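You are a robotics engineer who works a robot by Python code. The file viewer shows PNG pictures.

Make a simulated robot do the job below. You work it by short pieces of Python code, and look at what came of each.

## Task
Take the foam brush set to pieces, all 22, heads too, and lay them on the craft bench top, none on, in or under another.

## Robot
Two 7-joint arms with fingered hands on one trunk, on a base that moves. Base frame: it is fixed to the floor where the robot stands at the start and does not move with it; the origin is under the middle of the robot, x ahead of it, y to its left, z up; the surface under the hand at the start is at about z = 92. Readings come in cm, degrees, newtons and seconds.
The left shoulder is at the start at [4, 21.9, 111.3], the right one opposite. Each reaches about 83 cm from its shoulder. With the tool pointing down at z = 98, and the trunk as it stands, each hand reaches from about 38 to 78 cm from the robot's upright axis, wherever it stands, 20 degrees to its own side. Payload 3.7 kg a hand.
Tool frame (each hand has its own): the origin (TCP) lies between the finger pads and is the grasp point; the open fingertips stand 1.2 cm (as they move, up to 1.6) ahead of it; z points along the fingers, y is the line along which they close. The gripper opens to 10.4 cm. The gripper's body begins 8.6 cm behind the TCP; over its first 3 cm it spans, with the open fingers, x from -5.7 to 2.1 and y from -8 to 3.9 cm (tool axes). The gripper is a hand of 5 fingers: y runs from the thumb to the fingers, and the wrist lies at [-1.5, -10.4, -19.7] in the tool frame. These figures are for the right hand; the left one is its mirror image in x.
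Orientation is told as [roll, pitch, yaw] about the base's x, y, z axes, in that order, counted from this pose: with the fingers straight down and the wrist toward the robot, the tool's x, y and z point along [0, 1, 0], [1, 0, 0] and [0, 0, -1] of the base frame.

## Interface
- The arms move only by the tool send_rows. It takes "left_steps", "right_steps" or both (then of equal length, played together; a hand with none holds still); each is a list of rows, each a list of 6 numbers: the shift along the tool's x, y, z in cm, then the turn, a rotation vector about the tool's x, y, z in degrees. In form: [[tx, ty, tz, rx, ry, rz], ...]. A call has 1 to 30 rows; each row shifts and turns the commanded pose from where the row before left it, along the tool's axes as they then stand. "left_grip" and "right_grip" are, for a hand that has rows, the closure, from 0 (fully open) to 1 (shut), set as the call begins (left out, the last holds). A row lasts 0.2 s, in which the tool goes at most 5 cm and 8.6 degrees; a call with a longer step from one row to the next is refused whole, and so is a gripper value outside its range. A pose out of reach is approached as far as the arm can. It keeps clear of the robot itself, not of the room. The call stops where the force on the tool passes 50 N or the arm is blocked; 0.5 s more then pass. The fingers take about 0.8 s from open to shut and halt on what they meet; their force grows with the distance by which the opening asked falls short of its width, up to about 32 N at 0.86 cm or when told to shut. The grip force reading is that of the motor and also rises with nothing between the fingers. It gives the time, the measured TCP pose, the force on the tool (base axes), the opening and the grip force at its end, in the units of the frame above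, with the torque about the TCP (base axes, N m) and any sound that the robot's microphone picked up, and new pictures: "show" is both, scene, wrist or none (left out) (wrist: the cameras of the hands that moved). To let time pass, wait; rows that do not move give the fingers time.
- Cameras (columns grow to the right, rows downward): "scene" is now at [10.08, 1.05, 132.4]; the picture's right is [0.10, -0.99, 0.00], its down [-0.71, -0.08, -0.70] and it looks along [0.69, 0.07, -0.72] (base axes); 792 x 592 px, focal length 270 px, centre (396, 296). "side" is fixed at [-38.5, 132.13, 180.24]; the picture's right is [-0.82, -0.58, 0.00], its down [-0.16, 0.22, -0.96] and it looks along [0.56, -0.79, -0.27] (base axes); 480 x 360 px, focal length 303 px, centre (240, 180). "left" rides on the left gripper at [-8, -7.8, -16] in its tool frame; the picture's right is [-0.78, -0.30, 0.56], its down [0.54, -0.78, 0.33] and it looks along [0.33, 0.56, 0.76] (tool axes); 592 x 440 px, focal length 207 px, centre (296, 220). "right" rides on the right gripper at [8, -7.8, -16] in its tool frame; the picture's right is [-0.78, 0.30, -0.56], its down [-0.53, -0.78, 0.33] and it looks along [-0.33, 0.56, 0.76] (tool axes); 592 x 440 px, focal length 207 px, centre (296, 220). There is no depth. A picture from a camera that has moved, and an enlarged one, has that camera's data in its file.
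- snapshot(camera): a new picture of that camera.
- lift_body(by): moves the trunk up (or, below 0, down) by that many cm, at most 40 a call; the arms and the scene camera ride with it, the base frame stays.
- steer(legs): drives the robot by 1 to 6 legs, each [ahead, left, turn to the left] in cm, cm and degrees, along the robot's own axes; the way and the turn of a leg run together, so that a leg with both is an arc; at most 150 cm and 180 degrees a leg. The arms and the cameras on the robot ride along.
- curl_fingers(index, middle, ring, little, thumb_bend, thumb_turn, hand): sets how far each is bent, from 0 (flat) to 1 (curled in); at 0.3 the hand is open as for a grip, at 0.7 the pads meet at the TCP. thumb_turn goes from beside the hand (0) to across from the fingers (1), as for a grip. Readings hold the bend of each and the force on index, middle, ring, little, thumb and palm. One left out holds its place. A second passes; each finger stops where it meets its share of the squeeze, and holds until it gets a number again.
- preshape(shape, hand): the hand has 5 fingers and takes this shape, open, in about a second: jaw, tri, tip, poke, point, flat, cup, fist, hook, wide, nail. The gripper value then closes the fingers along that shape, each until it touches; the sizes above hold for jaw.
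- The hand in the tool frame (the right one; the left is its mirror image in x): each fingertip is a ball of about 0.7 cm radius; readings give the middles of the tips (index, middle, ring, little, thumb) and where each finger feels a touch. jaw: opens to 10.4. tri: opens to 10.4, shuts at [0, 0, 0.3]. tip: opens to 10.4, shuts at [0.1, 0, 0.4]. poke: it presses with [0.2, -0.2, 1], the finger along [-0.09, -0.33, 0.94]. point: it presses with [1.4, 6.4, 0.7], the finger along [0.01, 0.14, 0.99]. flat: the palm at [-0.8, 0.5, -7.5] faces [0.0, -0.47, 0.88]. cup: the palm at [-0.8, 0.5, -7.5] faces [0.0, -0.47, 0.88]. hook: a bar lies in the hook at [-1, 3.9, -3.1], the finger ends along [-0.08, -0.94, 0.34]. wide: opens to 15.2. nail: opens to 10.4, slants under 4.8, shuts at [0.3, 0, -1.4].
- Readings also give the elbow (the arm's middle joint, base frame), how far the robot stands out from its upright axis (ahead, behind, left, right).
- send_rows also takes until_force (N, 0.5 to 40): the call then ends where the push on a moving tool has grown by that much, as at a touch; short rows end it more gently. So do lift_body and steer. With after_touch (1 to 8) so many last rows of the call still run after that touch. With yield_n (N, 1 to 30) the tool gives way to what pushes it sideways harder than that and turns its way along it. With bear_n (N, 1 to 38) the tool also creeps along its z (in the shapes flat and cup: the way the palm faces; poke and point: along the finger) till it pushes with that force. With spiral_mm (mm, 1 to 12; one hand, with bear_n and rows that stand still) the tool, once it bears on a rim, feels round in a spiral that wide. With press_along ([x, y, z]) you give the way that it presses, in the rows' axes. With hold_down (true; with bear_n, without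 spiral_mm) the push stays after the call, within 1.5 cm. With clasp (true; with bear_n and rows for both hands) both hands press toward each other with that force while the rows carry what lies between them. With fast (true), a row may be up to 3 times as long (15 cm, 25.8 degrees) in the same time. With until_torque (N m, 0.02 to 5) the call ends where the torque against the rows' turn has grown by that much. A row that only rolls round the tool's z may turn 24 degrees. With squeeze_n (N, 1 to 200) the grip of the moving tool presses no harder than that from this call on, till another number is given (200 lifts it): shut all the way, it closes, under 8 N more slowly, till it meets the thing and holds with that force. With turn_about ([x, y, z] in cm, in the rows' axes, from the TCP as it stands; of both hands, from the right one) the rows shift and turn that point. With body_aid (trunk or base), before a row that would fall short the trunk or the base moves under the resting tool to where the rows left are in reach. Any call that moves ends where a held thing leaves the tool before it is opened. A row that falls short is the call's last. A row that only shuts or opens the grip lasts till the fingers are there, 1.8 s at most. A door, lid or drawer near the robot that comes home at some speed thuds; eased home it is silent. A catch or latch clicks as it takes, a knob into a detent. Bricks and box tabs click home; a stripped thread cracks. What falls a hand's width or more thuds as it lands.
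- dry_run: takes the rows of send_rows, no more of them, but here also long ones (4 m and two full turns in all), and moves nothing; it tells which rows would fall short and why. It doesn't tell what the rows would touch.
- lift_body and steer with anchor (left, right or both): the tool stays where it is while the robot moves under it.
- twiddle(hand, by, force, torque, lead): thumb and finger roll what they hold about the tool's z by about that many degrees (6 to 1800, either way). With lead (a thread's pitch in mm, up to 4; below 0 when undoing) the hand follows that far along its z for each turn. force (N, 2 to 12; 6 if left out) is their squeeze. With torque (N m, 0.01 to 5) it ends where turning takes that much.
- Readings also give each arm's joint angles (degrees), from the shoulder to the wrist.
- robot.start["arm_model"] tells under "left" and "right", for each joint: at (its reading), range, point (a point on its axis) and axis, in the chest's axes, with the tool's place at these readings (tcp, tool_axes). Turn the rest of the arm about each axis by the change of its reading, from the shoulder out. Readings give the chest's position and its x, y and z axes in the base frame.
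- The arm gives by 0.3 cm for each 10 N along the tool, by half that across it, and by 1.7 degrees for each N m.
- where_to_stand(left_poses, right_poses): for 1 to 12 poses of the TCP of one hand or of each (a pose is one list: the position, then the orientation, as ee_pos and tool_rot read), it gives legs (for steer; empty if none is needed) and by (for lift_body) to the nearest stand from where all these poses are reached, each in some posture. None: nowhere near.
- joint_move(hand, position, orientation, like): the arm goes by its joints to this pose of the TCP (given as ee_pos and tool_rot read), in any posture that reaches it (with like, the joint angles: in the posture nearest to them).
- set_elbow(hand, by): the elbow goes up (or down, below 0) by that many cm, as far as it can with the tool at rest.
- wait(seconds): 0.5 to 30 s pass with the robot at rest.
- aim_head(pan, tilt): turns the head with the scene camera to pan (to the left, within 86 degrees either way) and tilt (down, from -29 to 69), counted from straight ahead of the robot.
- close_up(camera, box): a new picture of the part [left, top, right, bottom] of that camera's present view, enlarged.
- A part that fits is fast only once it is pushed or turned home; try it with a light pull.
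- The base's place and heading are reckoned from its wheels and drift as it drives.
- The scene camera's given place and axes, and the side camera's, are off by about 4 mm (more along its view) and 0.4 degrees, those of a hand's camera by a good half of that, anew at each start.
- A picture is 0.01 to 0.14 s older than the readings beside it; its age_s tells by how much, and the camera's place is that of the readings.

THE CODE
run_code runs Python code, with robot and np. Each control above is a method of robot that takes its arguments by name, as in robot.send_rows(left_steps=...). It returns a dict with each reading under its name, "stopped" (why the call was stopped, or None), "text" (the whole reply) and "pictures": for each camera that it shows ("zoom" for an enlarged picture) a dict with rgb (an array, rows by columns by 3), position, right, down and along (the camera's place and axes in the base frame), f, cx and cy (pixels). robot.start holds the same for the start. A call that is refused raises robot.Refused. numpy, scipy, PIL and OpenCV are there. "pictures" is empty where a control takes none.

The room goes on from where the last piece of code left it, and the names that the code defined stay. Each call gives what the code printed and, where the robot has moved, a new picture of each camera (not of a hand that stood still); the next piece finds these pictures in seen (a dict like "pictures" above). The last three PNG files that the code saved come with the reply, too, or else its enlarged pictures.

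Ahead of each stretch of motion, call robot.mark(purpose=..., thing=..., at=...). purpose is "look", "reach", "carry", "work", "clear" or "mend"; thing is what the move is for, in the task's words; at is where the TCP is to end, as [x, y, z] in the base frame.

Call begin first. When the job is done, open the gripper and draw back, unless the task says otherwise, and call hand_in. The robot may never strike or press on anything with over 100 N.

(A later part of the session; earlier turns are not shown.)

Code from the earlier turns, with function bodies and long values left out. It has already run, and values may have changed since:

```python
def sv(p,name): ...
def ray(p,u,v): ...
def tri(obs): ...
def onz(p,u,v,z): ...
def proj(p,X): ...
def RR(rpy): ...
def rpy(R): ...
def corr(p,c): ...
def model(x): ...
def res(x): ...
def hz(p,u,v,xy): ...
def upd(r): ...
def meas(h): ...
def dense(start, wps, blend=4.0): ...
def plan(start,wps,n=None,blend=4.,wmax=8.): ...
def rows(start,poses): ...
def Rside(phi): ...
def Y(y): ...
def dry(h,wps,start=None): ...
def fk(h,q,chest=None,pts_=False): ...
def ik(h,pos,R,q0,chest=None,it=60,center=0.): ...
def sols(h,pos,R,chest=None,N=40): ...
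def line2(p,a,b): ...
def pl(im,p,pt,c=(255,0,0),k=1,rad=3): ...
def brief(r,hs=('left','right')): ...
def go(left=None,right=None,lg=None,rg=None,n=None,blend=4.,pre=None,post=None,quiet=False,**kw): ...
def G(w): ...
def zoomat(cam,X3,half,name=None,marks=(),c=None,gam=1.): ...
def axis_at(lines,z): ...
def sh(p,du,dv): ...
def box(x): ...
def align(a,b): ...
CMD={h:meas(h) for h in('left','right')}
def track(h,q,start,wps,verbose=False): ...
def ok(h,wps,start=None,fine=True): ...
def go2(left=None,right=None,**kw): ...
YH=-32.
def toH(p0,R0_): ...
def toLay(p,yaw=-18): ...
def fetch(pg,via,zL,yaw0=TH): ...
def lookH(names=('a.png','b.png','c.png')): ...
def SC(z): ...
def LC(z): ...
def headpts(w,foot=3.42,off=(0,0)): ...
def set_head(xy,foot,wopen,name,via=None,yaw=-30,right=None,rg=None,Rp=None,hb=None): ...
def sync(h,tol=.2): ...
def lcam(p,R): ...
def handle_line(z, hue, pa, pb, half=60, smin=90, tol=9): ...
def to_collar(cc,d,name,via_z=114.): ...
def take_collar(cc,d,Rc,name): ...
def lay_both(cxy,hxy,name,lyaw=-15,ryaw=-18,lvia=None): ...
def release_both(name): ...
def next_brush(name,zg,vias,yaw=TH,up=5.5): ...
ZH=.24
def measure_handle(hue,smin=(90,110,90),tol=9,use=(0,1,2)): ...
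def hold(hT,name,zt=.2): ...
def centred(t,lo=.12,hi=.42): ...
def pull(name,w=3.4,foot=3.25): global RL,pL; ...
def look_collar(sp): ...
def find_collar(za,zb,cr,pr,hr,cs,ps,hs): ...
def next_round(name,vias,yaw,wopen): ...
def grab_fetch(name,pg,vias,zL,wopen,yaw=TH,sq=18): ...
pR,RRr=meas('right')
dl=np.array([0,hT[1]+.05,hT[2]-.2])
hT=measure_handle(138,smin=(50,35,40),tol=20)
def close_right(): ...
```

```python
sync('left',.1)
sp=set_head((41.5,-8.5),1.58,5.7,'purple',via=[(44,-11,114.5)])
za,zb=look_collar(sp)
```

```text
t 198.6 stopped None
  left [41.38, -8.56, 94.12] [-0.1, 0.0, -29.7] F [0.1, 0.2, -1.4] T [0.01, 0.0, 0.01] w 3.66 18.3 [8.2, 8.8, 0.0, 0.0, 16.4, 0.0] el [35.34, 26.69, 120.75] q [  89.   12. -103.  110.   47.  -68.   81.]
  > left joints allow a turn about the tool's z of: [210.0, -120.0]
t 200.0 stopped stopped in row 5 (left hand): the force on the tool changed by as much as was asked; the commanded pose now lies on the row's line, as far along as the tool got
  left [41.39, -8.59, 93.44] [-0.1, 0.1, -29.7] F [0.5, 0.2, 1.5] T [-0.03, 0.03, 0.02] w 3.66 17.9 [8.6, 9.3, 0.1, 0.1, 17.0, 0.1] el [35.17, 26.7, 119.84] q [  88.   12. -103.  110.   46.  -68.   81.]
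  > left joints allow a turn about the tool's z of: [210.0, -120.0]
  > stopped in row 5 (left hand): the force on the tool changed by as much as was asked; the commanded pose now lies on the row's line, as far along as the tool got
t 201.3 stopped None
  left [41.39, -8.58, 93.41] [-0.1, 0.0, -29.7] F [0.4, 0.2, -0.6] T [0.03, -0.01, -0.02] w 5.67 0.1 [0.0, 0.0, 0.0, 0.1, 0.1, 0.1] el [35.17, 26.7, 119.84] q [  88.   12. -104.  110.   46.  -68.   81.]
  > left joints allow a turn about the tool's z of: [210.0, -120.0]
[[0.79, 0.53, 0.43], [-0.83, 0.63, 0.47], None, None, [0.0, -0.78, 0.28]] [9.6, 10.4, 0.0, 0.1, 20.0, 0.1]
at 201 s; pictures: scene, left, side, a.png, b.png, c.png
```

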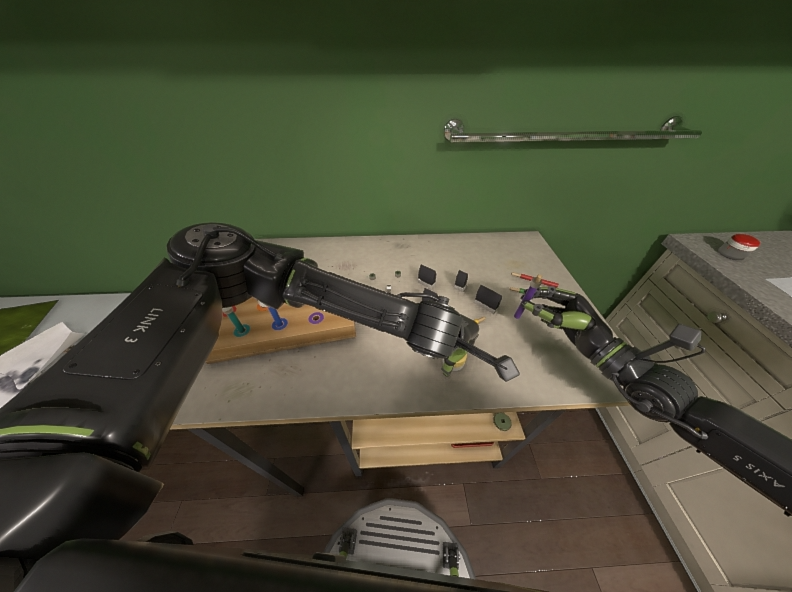

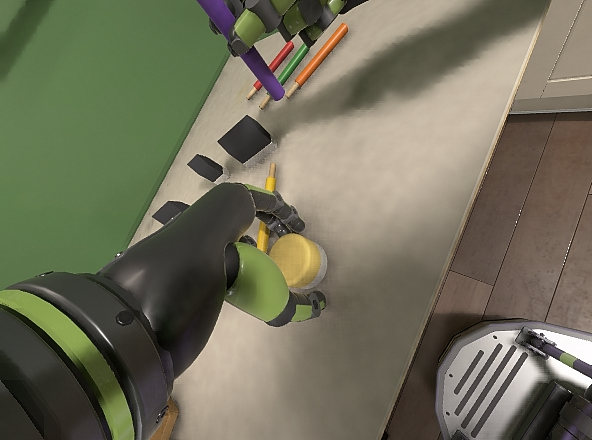

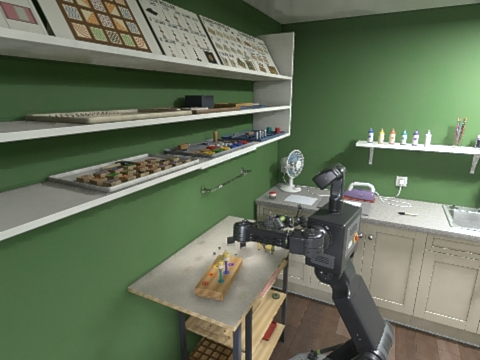

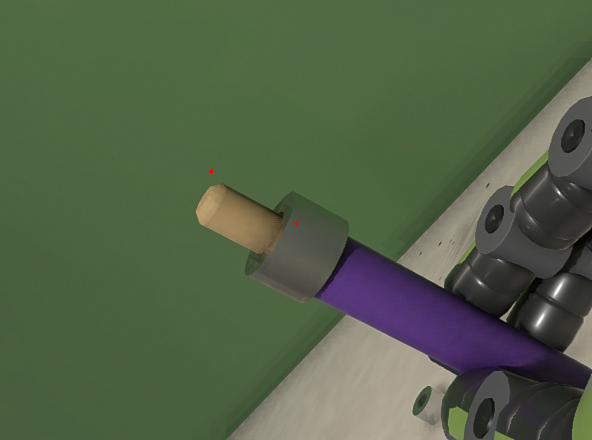

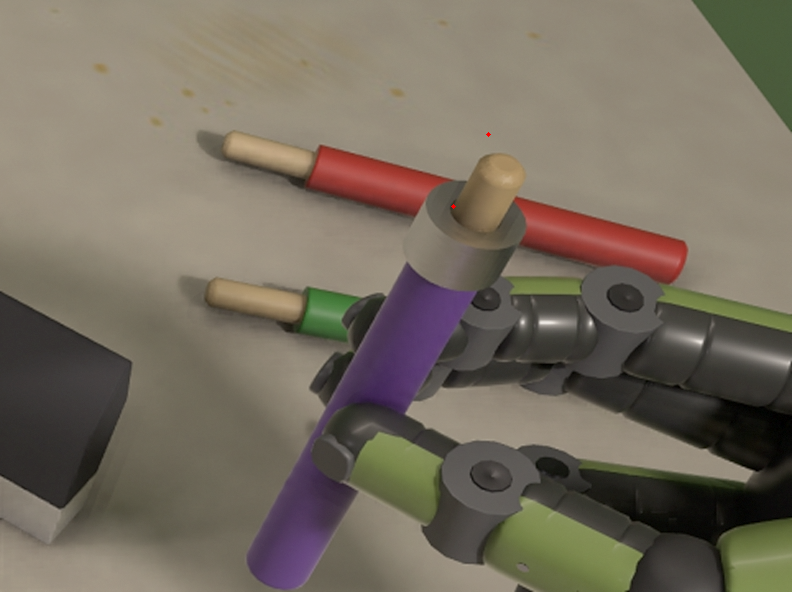

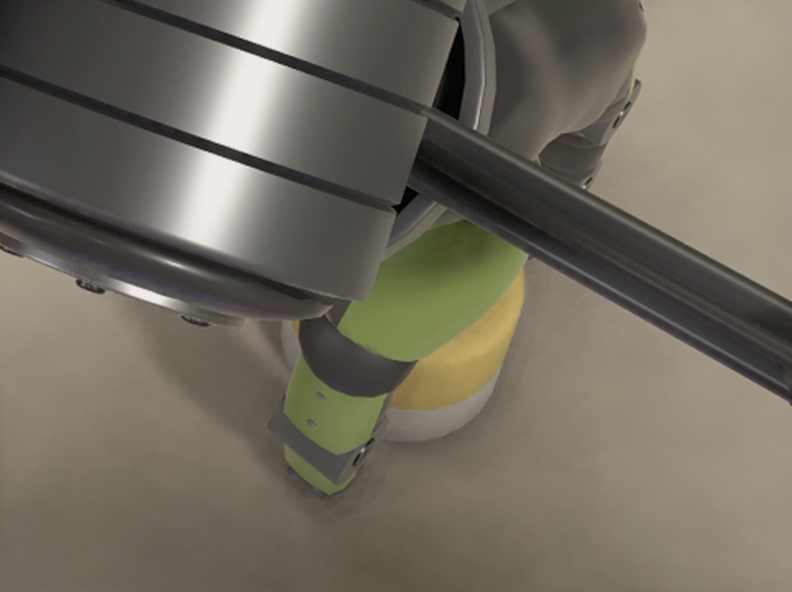

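```python
def to_collar(cc,d,name,f=.3,via_z=116.):
    Rc=align([0,0,1],d)@Y(YH);pc=cc-Rc@np.array([0,.1,.5])
    sync('left');p0=CMD['left'][0]
    mid=p0+(pc-p0)*f;mid[2]=via_z
    W=[(p0+[0,0,7.5],CMD['left'][1],2.5,2.5),(mid,Y(YH),4.),(pc+d*6.5,Rc,3.,2.),(pc+d*2.6,Rc,2.)]
    robot.mark(purpose='reach',thing='collar of the %s foam brush'%name,at=pc.tolist())
    r=go2(left=W)
    pL,RL=meas('left');mk=[cc+d*k for k in(-.55,0,.55,1.7)]+[pL+RL@np.array(t) for t in r['left_fingertips']]
    print(r.get('right_touch'),'collar in left tool',RL.T@(cc-pL))
    return Rc,zoomat('right',cc+[0,0,1.5],60,'a.png',mk),zoomat('left',cc+[0,0,1],37,'c.png',mk)
def take_collar(cc,d,Rc,name,lg=None):
    pc=cc-Rc@np.array([0,.1,.5]);CMD['left']=(meas('left')[0],CMD['left'][1])
    r=go(left=[(pc,Rc,1.2)],quiet=True,lg=lg)
    r=go(left=[],lg=1.,squeeze_n=6.5,n=3);print(r.get('left_touch'),r.get('right_touch'))
    t=r.get('left_touch');assert t and t[4] and (t[0] or t[1]) and r['left_grip_width']>.6,'collar not held'
    zoomat('right',cc+[0,0,1],50,'a.png')
    robot.mark(purpose='work',thing='collar of the %s foam brush'%name,at=(pc+d*3.2).tolist())
    r=go(left=[(pc+d*3.2,Rc,.8)],until_force=5);print(r.get('left_touch'),r.get('right_touch'))
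    zoomat('right',cc+[0,0,1],65,'b.png');zoomat('left',cc+d*3,37,'c.png')
cc,d=find_collar(za,zb,(298,247),(208,202),(450,325),(465,235),(501,169),(279,565))
Rc,za,zl=to_collar(cc,d,'purple')
```

```text
[ 47.79 -20.45 109.61] [0.04, 0.04] [-0.08  0.01  1.  ] [ 4.65 -0.49  0.11]
t 204.3 stopped None
  left [47.68, -20.12, 112.69] [2.1, -3.9, -32.2] F [0.0, 0.1, 1.0] T [0.01, 0.0, 0.02] w 5.69 0.0 [0.0, 0.0, 0.0, 0.1, 0.0, 0.0] el [33.84, 16.4, 130.14] q [106.  -7. -89.  79.  70. -71.  59.]
  > left joints allow a turn about the tool's z of: [90.0, -40.0]
[[0.78, 0.48, 0.37], [-0.83, 0.62, 0.41], None, None, [0.08, -0.72, 0.38]] collar in left tool [-0.16  0.06  3.08]
at 204 s; pictures: scene, left, side, a.png, c.png
```

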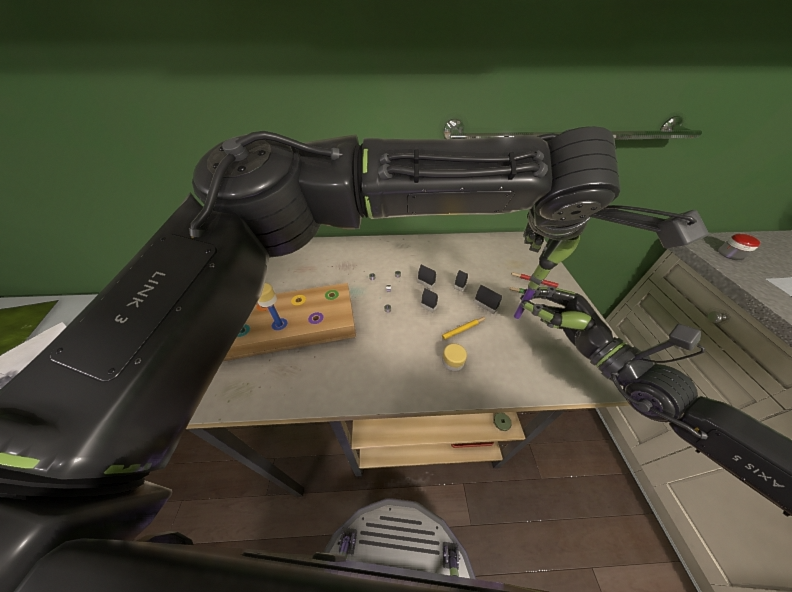

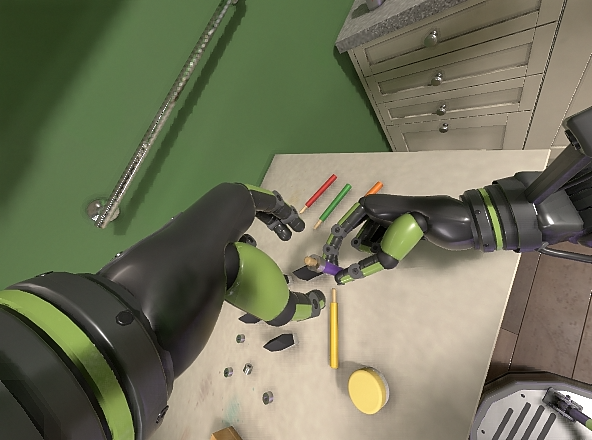

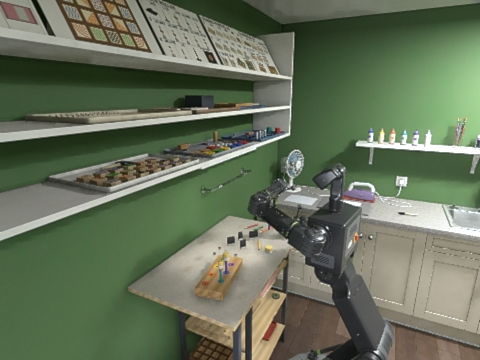

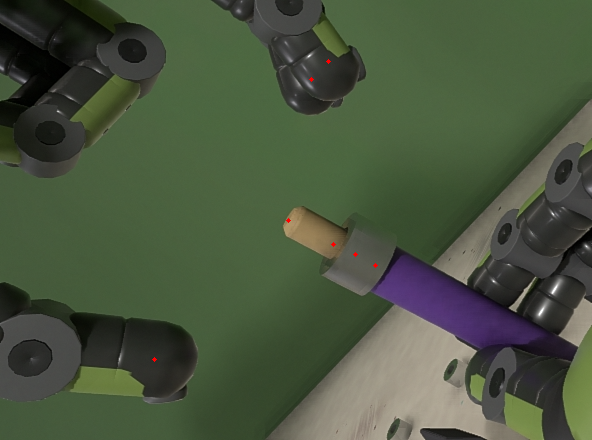

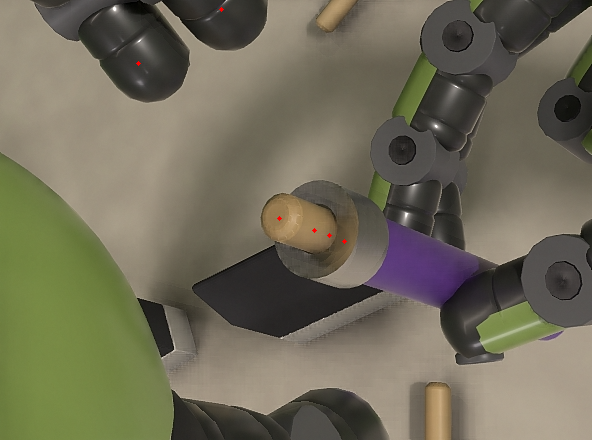

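```python
def toolxy(z,u,v,depth):
    # point in the left tool frame from a left-camera pixel alone, at a given tool z
    dv=np.array([.33,.56,.76])+np.array([-.78,-.3,.56])*(u-z['cx'])/z['f']+np.array([.54,-.78,.33])*(v-z['cy'])/z['f'];o=np.array([-8,-7.8,-16.])
    return o+dv*(depth-o[2])/dv[2]
print(toolxy(zl,317,229,3.08-.55))
take_collar(cc+Rc@[.18,0,0],d,Rc,'purple',lg=G(3.0))
```

```text
[-0.07  0.12  2.53]
t 207.5 stopped None
  left [47.78, -20.09, 110.33] [2.1, -3.9, -32.2] F [0.4, 0.0, 0.4] T [0.0, -0.02, -0.01] w 0.97 4.0 [1.9, 2.9, 0.0, 0.0, 3.9, 0.0] el [34.77, 16.44, 128.9] q [104.  -7. -90.  80.  68. -69.  61.]
  > left joints allow a turn about the tool's z of: [90.0, -50.0]
[[-0.54, 0.95, 0.44], [0.48, 0.92, 0.38], None, None, [-0.11, -0.5, 0.28]] [[0.71, 0.49, 0.41], [-0.95, 0.55, 0.44], None, None, [0.04, -0.67, 0.26]]
t 209.4 stopped None
  left [47.4, -20.18, 113.26] [2.1, -3.9, -32.2] F [0.7, -1.4, -0.2] T [0.0, -0.01, 0.01] w 0.97 4.1 [1.9, 2.8, 0.0, 0.0, 4.0, 0.0] el [34.02, 15.89, 129.99] q [106.  -7. -87.  79.  70. -72.  58.]
  > left joints allow a turn about the tool's z of: [90.0, -40.0]
[[-0.51, 0.91, 0.43], [0.44, 0.95, 0.39], None, None, [-0.08, -0.64, 0.37]] [[0.76, 0.57, 0.41], [-0.81, 0.46, 0.36], None, None, [-0.05, -0.72, 0.26]]
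at 209 s; pictures: scene, left, side, a.png, b.png, c.png
```

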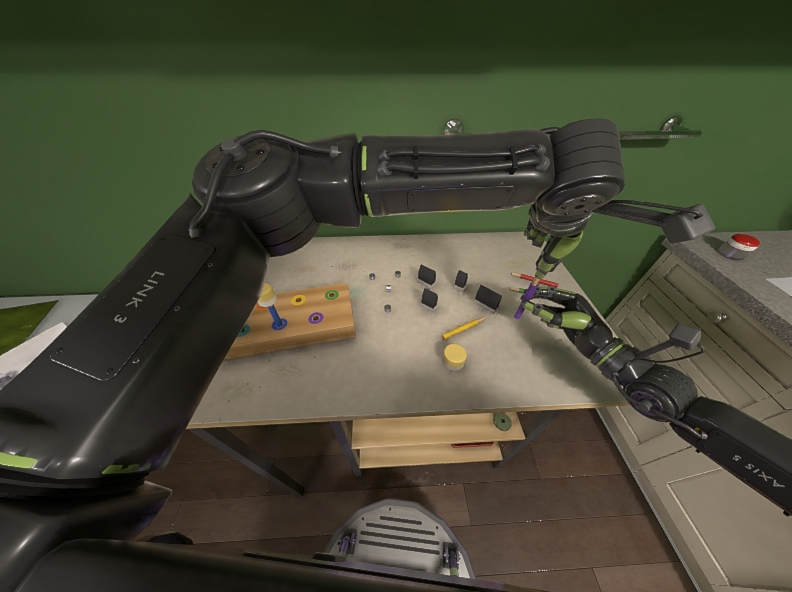

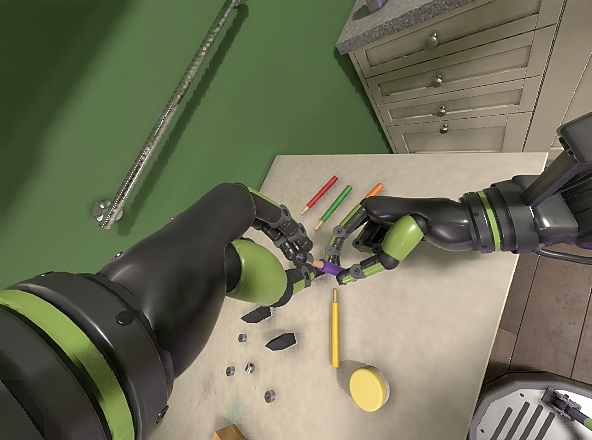

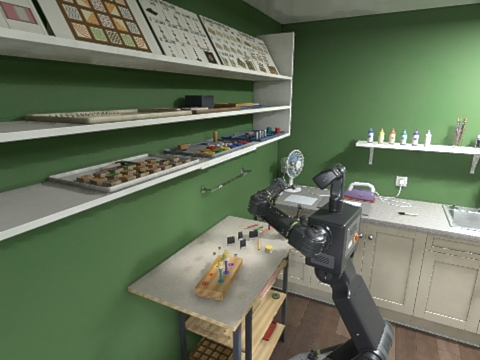

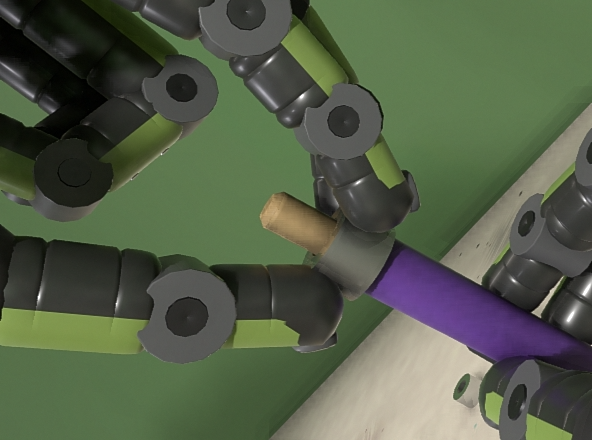

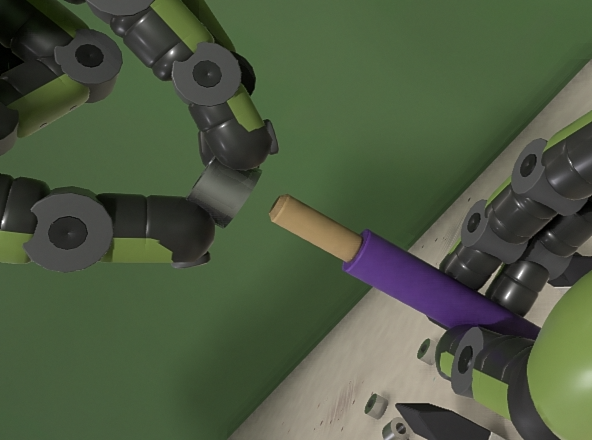

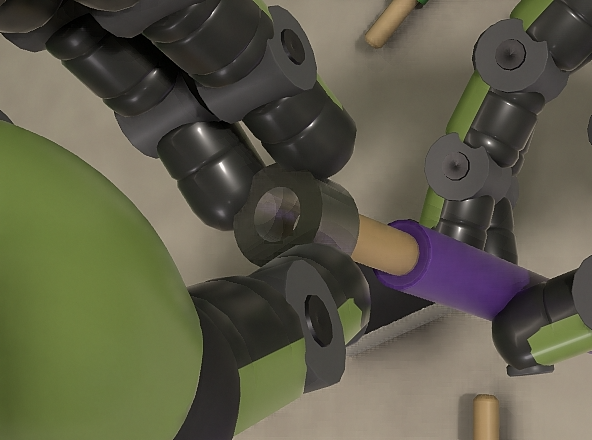

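```python
cp,hp=lay_both((48,6),(52.2,-32.5),'purple')
```

```text
t 213.3 stopped None
  left [48.13, 6.04, 93.87] [-0.1, -0.1, -15.1] F [0.4, 0.4, -0.1] T [0.02, 0.01, 0.03] w 0.91 5.3 [2.1, 2.9, 0.1, 0.0, 4.3, 0.0] el [31.26, 38.09, 119.87] q [  88.   34. -102.  114.   46.  -66.   77.]
  right [52.23, -32.44, 93.79] [0.3, -0.1, -17.9] F [0.2, 0.9, -0.1] T [0.0, 0.02, -0.02] w 0.51 20.2 [10.3, 9.1, 0.0, 0.0, 19.3, 0.1] el [18.29, -48.46, 111.18] q [  52.   60.  -56.  108. -139.   77. -118.]
  > left joints allow a turn about the tool's z of: [210.0, -120.0]
  > right joints allow a turn about the tool's z of: [310.0, -40.0]
[[-0.47, 0.8, 0.42], [0.5, 0.79, 0.44], None, None, [-0.02, -0.58, 0.27]] [[0.83, 0.47, 0.41], [-0.89, 0.52, 0.38], None, None, [-0.04, -0.65, 0.35]]
t 214.8 stopped stopped in row 4 (left hand): the force on the tool changed by as much as was asked; the commanded pose now lies on the row's line, as far along as the tool got
  left [48.24, 6.01, 93.28] [0.0, -0.1, -15.1] F [0.0, 0.6, 0.4] T [-0.01, -0.03, -0.02] w 0.8 5.4 [2.3, 3.0, 0.0, 0.1, 5.4, 0.0] el [31.29, 38.21, 119.5] q [  87.   34. -102.  113.   45.  -65.   77.]
  right [52.23, -32.38, 93.35] [0.3, -0.1, -17.9] F [0.0, 0.1, -0.1] T [-0.02, 0.02, 0.01] w 0.51 20.1 [10.3, 9.1, 0.1, 0.0, 19.4, 0.1] el [18.39, -48.19, 111.32] q [  52.   60.  -56.  108. -140.   76. -118.]
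  > left joints allow a turn about the tool's z of: [210.0, -120.0]
  > right joints allow a turn about the tool's z of: [310.0, -40.0]
  > stopped in row 4 (left hand): the force on the tool changed by as much as was asked; the commanded pose now lies on the row's line, as far along as the tool got
at 215 s; pictures: scene, right, left, side, c.png, a.png, b.png
```

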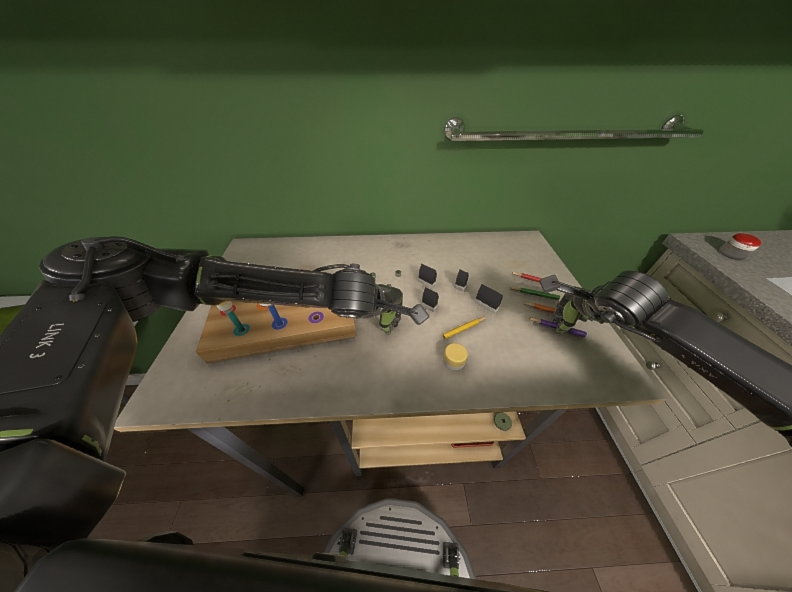

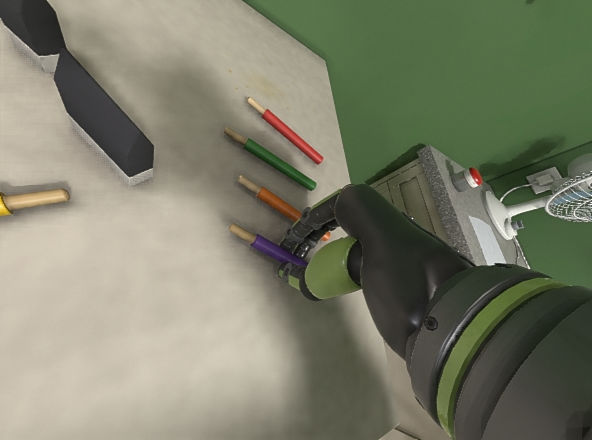

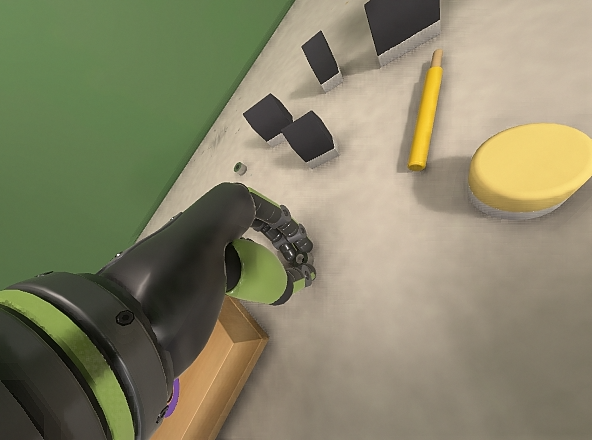

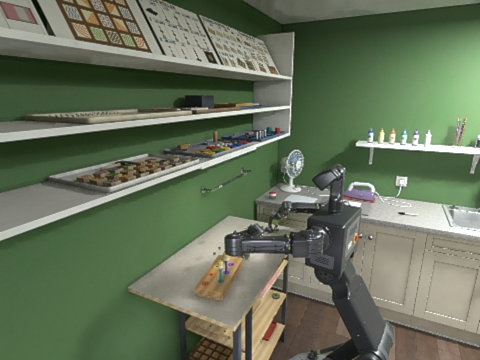

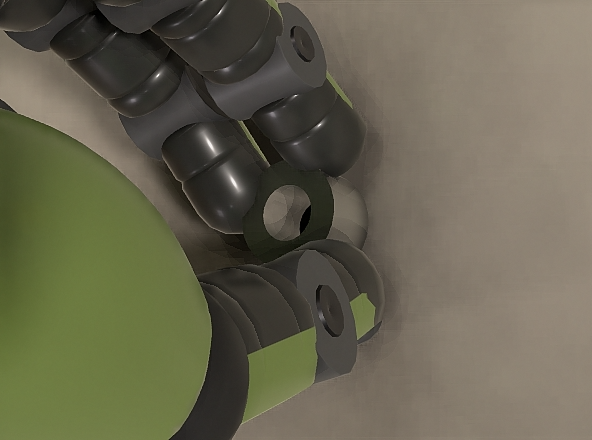

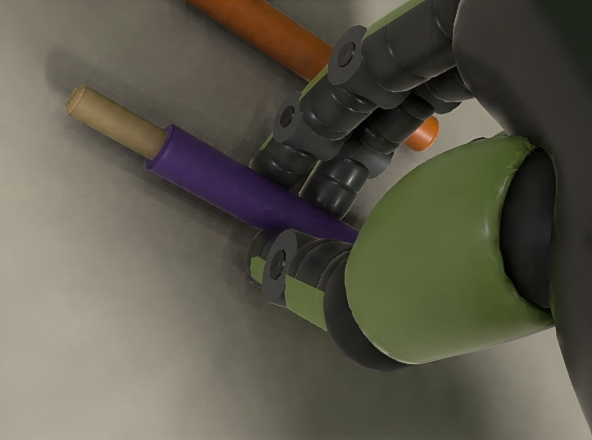

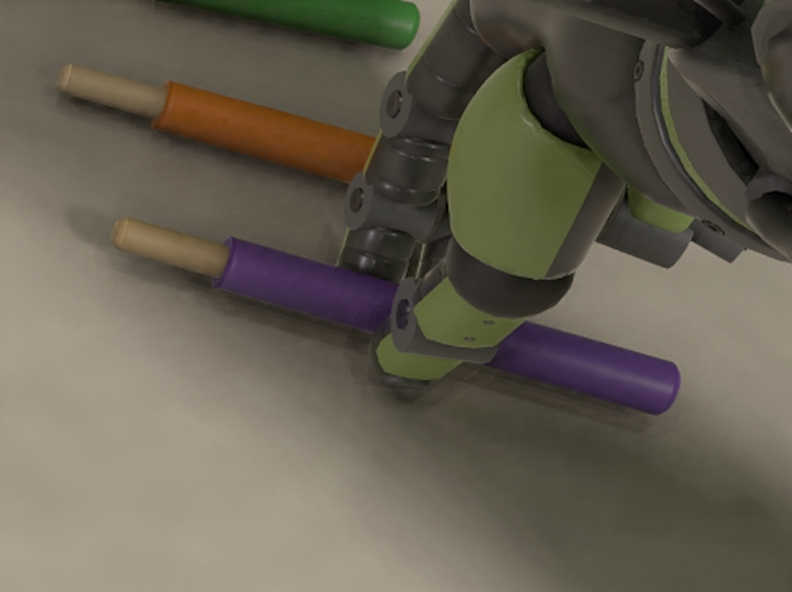

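```python
r=go(right=[(CMD['right'][0]-[0,0,.17],CMD['right'][1])],quiet=True)
release_both('purple')
pg,zl=next_round('blue',[((47,12,113),-8)],0,5.2)
```

```text
t 217.2 stopped None
  left [48.23, 6.01, 93.28] [-0.1, -0.1, -15.1] F [0.5, 0.4, 0.7] T [-0.03, -0.02, 0.03] w 2.64 0.0 [0.0, 0.0, 0.0, 0.0, 0.0, 0.2] el [31.29, 38.21, 119.5] q [  87.   34. -102.  113.   45.  -65.   77.]
  right [52.46, -32.35, 93.16] [0.3, 0.0, -17.9] F [0.6, 0.4, 1.1] T [0.05, 0.02, 0.0] w 2.08 0.1 [0.2, 0.2, 0.0, 0.1, 0.4, 0.0] el [18.29, -48.33, 111.0] q [  52.   60.  -56.  107. -140.   76. -118.]
  > left joints allow a turn about the tool's z of: [210.0, -120.0]
  > right joints allow a turn about the tool's z of: [310.0, -40.0]
t 221.5 stopped None
  left [43.93, 28.99, 110.86] [-0.2, -0.1, 0.0] F [0.1, -0.7, -0.1] T [0.0, 0.01, -0.01] w 2.64 0.0 [0.0, 0.0, 0.0, 0.0, 0.0, 0.0] el [14.14, 51.82, 124.17] q [107.  74. -89. 125.  75. -78.  52.]
  right [47.89, -21.02, 105.01] [90.0, -0.2, -18.2] F [-0.6, -0.2, -0.5] T [-0.01, -0.01, 0.02] w 2.46 0.1 [0.0, 0.1, 0.1, 0.0, 0.0, 0.0] el [6.76, -51.18, 108.93] q [   5.   69.  -27.  116. -122.   -9.  -86.]
  > left joints allow a turn about the tool's z of: [200.0, -140.0]
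  > right joints allow a turn about the tool's z of: [360.0, -140.0]
at 222 s; pictures: scene, right, left, side, a.png, c.png, b.png
```

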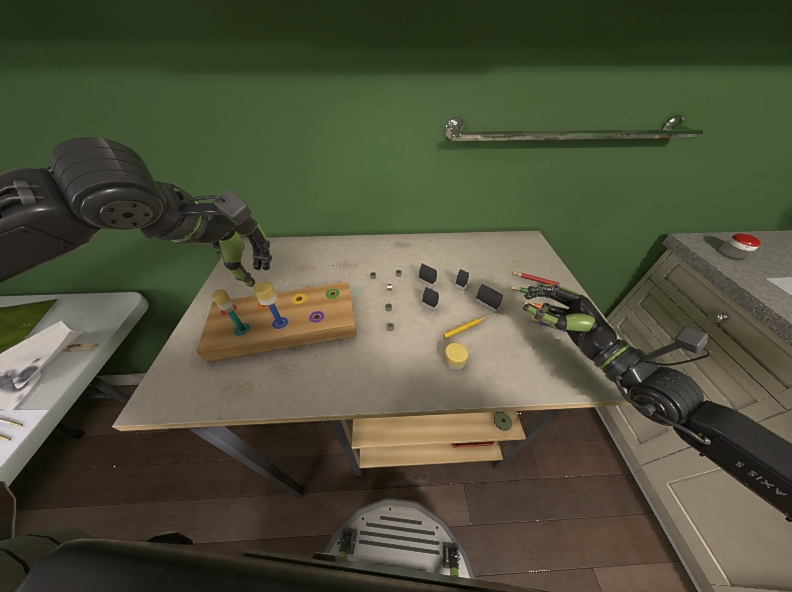

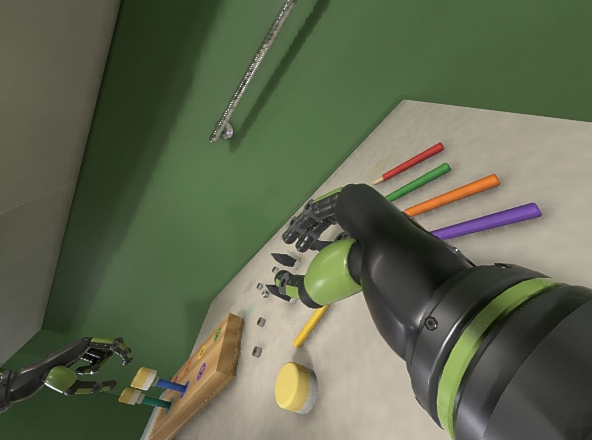

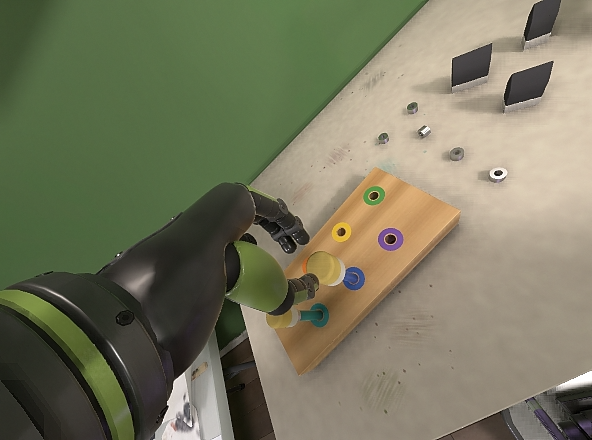

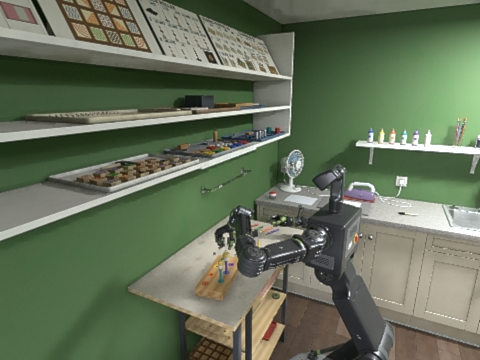

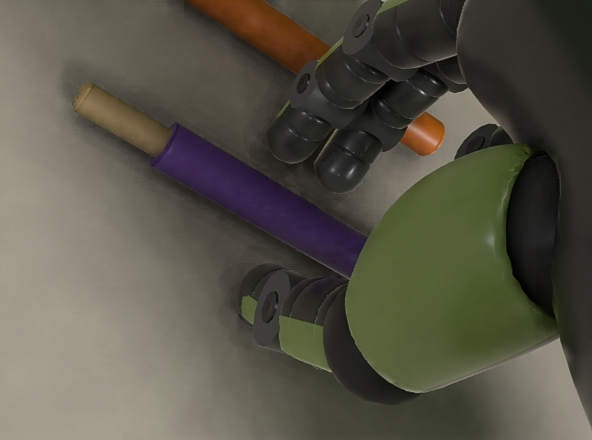

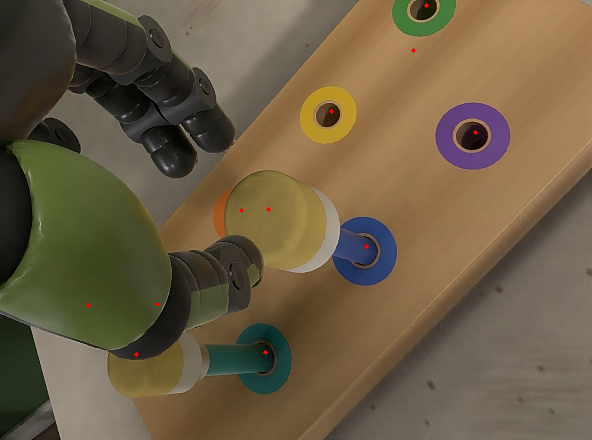

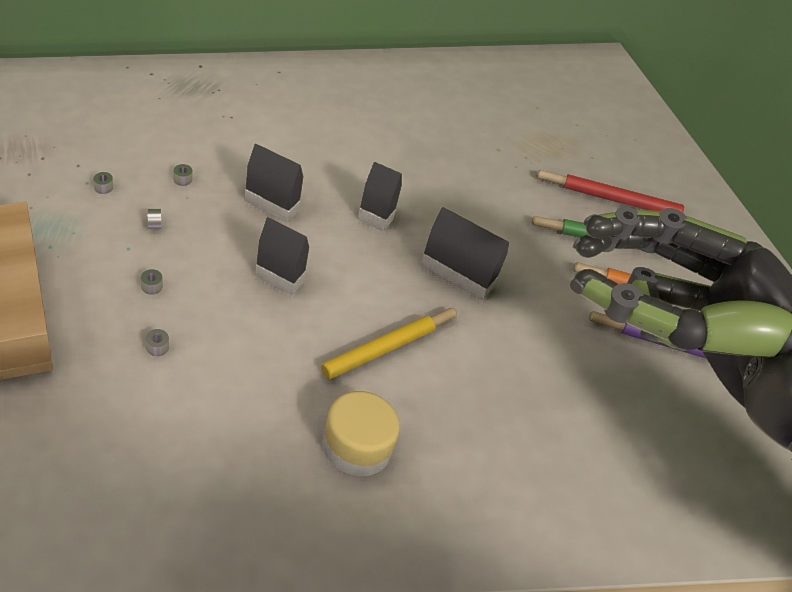

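```python
def measure_handle(hue,smin=(60,50,50),tol=14,use=(0,1,2)):
    za,zb,zl=lookH();pR,RRr=meas('right')
    cams=(sh(za,-7,3),sh(zb,8,10),sh(zl,5,8));segs=((3.3,-1.2),(2.4,.0),(0.0,-3.2));halves=(45,75,70);Ln=[]
    for i in use:
        c=cams[i];a,b=[proj(c,pR+RRr@[k,-.05,ZH]) for k in segs[i]]
        L=handle_line(c,hue,a,b,halves[i],smin[i],tol);Ln.append((c,L[0],L[1]));print('  cam',i,'width',L[2],'n',L[3])
    o=[RRr.T@(np.r_[axis_at(Ln,z)[0],z]-pR) for z in(pR[2],pR[2]+4)];print('handle in right tool',o,'res',axis_at(Ln,pR[2])[1])
    return o[0]
OFF=np.array([.2,0.])
LH=grab_fetch('blue',pg,[((47,5),-15)],111.9,5.2,yaw=0)
hT=measure_handle(110)
```

```text
t 225.2 stopped None
  left [43.6, 28.94, 105.26] [-0.2, -0.2, 0.0] F [0.1, -0.5, 0.8] T [0.04, -0.02, -0.01] w 2.59 17.2 [8.1, 9.0, 0.0, 0.0, 16.0, 0.1] el [13.56, 52.3, 122.53] q [100.  76. -92. 128.  66. -71.  56.]
  > left joints allow a turn about the tool's z of: [210.0, -120.0]
[[-0.55, 1.67, 0.44], [0.69, 1.65, 0.45], None, None, [-0.14, -1.57, 0.17]]
!! left off by [ 0.11 -0.14  0.25]
t 229.9 stopped None
  left [47.94, -21.09, 112.15] [-0.3, -0.2, -31.9] F [-0.7, -0.1, -0.1] T [-0.01, 0.04, 0.0] w 2.52 12.3 [6.1, 7.1, 0.0, 0.1, 12.2, 0.0] el [34.01, 15.1, 129.36] q [106.  -9. -88.  72.  76. -70.  55.]
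  right [47.86, -21.02, 104.98] [90.0, -0.2, -18.2] F [0.1, 0.2, 0.2] T [-0.01, 0.0, -0.03] w 3.0 0.1 [0.0, 0.0, 0.0, 0.0, 0.1, 0.0] el [6.58, -51.11, 108.51] q [   4.   68.  -26.  117. -122.   -8.  -87.]
  > left joints allow a turn about the tool's z of: [80.0, -40.0]
  > right joints allow a turn about the tool's z of: [360.0, -140.0]
  cam 0 width 39.5 n 25
  cam 1 width 61.0 n 25
  cam 2 width 58.0 n 23
handle in right tool [array([ 0.  , -0.07,  0.09]), array([ 4.  , -0.1 ,  0.05])] res [ 0.02  0.01 -0.02]
at 230 s; pictures: scene, right, left, side, a.png, b.png, c.png
```

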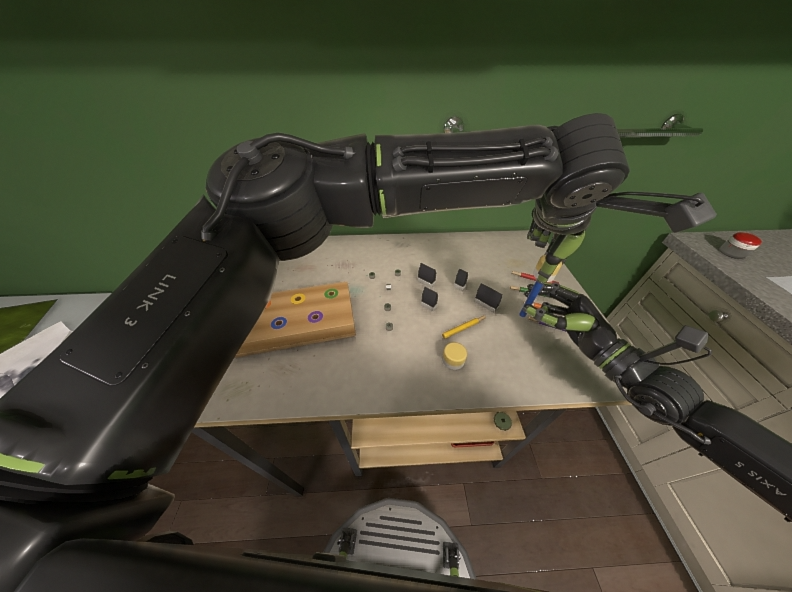

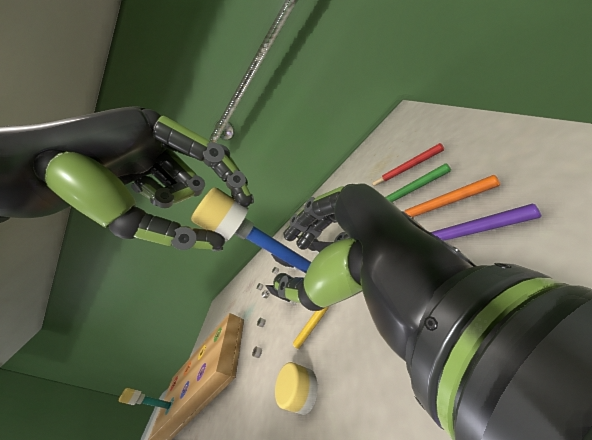

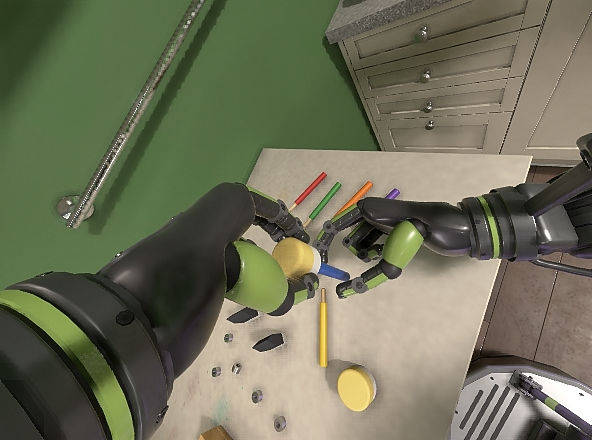

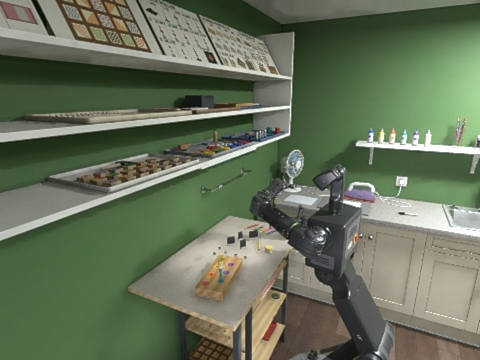

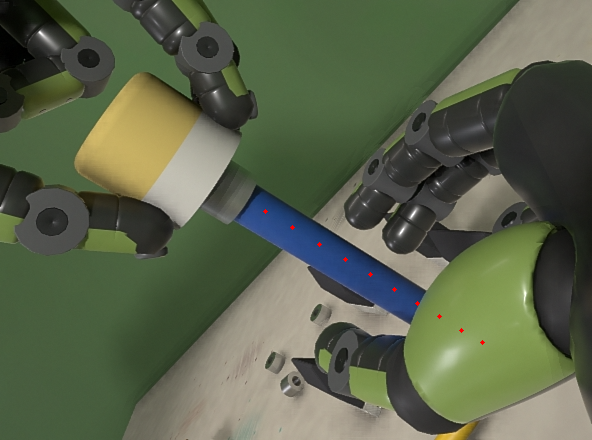

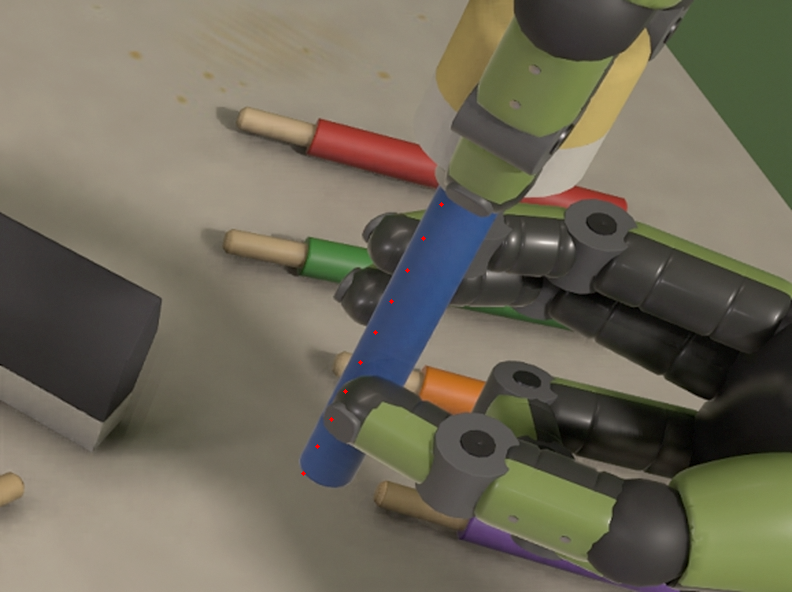

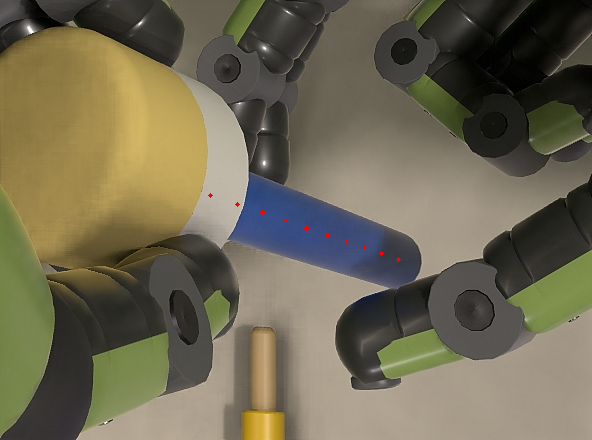

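```python
pR,RRr=meas('right');dl=np.array([.45,0,hT[2]-.24])
robot.mark(purpose='reach',thing='handle of the blue foam brush',at=(pR+RRr@dl).tolist())
r=go(right=[(CMD['right'][0]+RRr@dl,CMD['right'][1])],n=2)
hT=measure_handle(110);print(r.get('left_touch'),r['left_finger forces'])
if .1<hT[2]<.36: za,zb,zl=close_right()
```

```text
t 230.7 stopped None
  right [47.8, -21.1, 105.43] [90.0, -0.1, -18.2] F [-0.1, 0.3, 0.9] T [-0.03, 0.02, 0.03] w 3.0 0.0 [0.0, 0.0, 0.0, 0.1, 0.0, 0.0] el [6.62, -51.0, 109.19] q [   4.   69.  -25.  117. -122.   -8.  -87.]
  > right joints allow a turn about the tool's z of: [360.0, -140.0]
  cam 0 width 39.0 n 25
  cam 1 width 61.5 n 25
  cam 2 width 58.0 n 23
handle in right tool [array([-0.  ,  0.2 ,  0.19]), array([4.  , 0.17, 0.15])] res [ 0.11  0.08 -0.14]
[[-0.53, 1.56, 0.41], [0.82, 1.56, 0.36], None, None, [-0.01, -1.58, 0.18]] [6.0, 7.2, 0.1, 0.1, 12.2, 0.0]
t 232.8 stopped None
  right [47.82, -21.1, 105.41] [90.0, -0.1, -18.2] F [1.0, -0.2, -1.2] T [0.01, 0.03, -0.02] w 0.84 9.2 [6.0, 3.3, 0.1, 0.1, 8.4, 0.0] el [6.97, -51.19, 109.06] q [   4.   69.  -25.  117. -122.   -8.  -87.]
  > right joints allow a turn about the tool's z of: [360.0, -140.0]
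[[0.98, 0.61, 0.27], [-0.92, 0.57, 0.24], None, None, [-0.04, -0.64, 0.24]] [[1.02, 1.03, 0.4], [-0.86, 1.09, 0.29], [-2.53, -0.58, -6.31], [-3.57, -0.78, -6.87], [-0.02, -1.19, 0.27]]
t 233.6 stopped None
  right [47.81, -21.09, 105.44] [90.0, -0.2, -18.2] F [0.6, -0.3, 0.0] T [-0.02, -0.02, -0.04] w 0.69 19.4 [9.5, 8.3, 0.1, 0.0, 17.7, 0.1] el [6.42, -51.12, 108.74] q [   4.   69.  -25.  117. -122.   -8.  -87.]
  > right joints allow a turn about the tool's z of: [360.0, -140.0]
[[0.77, 0.67, 0.29], [-0.87, 0.61, 0.31], None, None, [-0.01, -0.6, 0.15]] True
at 234 s; pictures: scene, right, side, a.png, b.png, c.png
```

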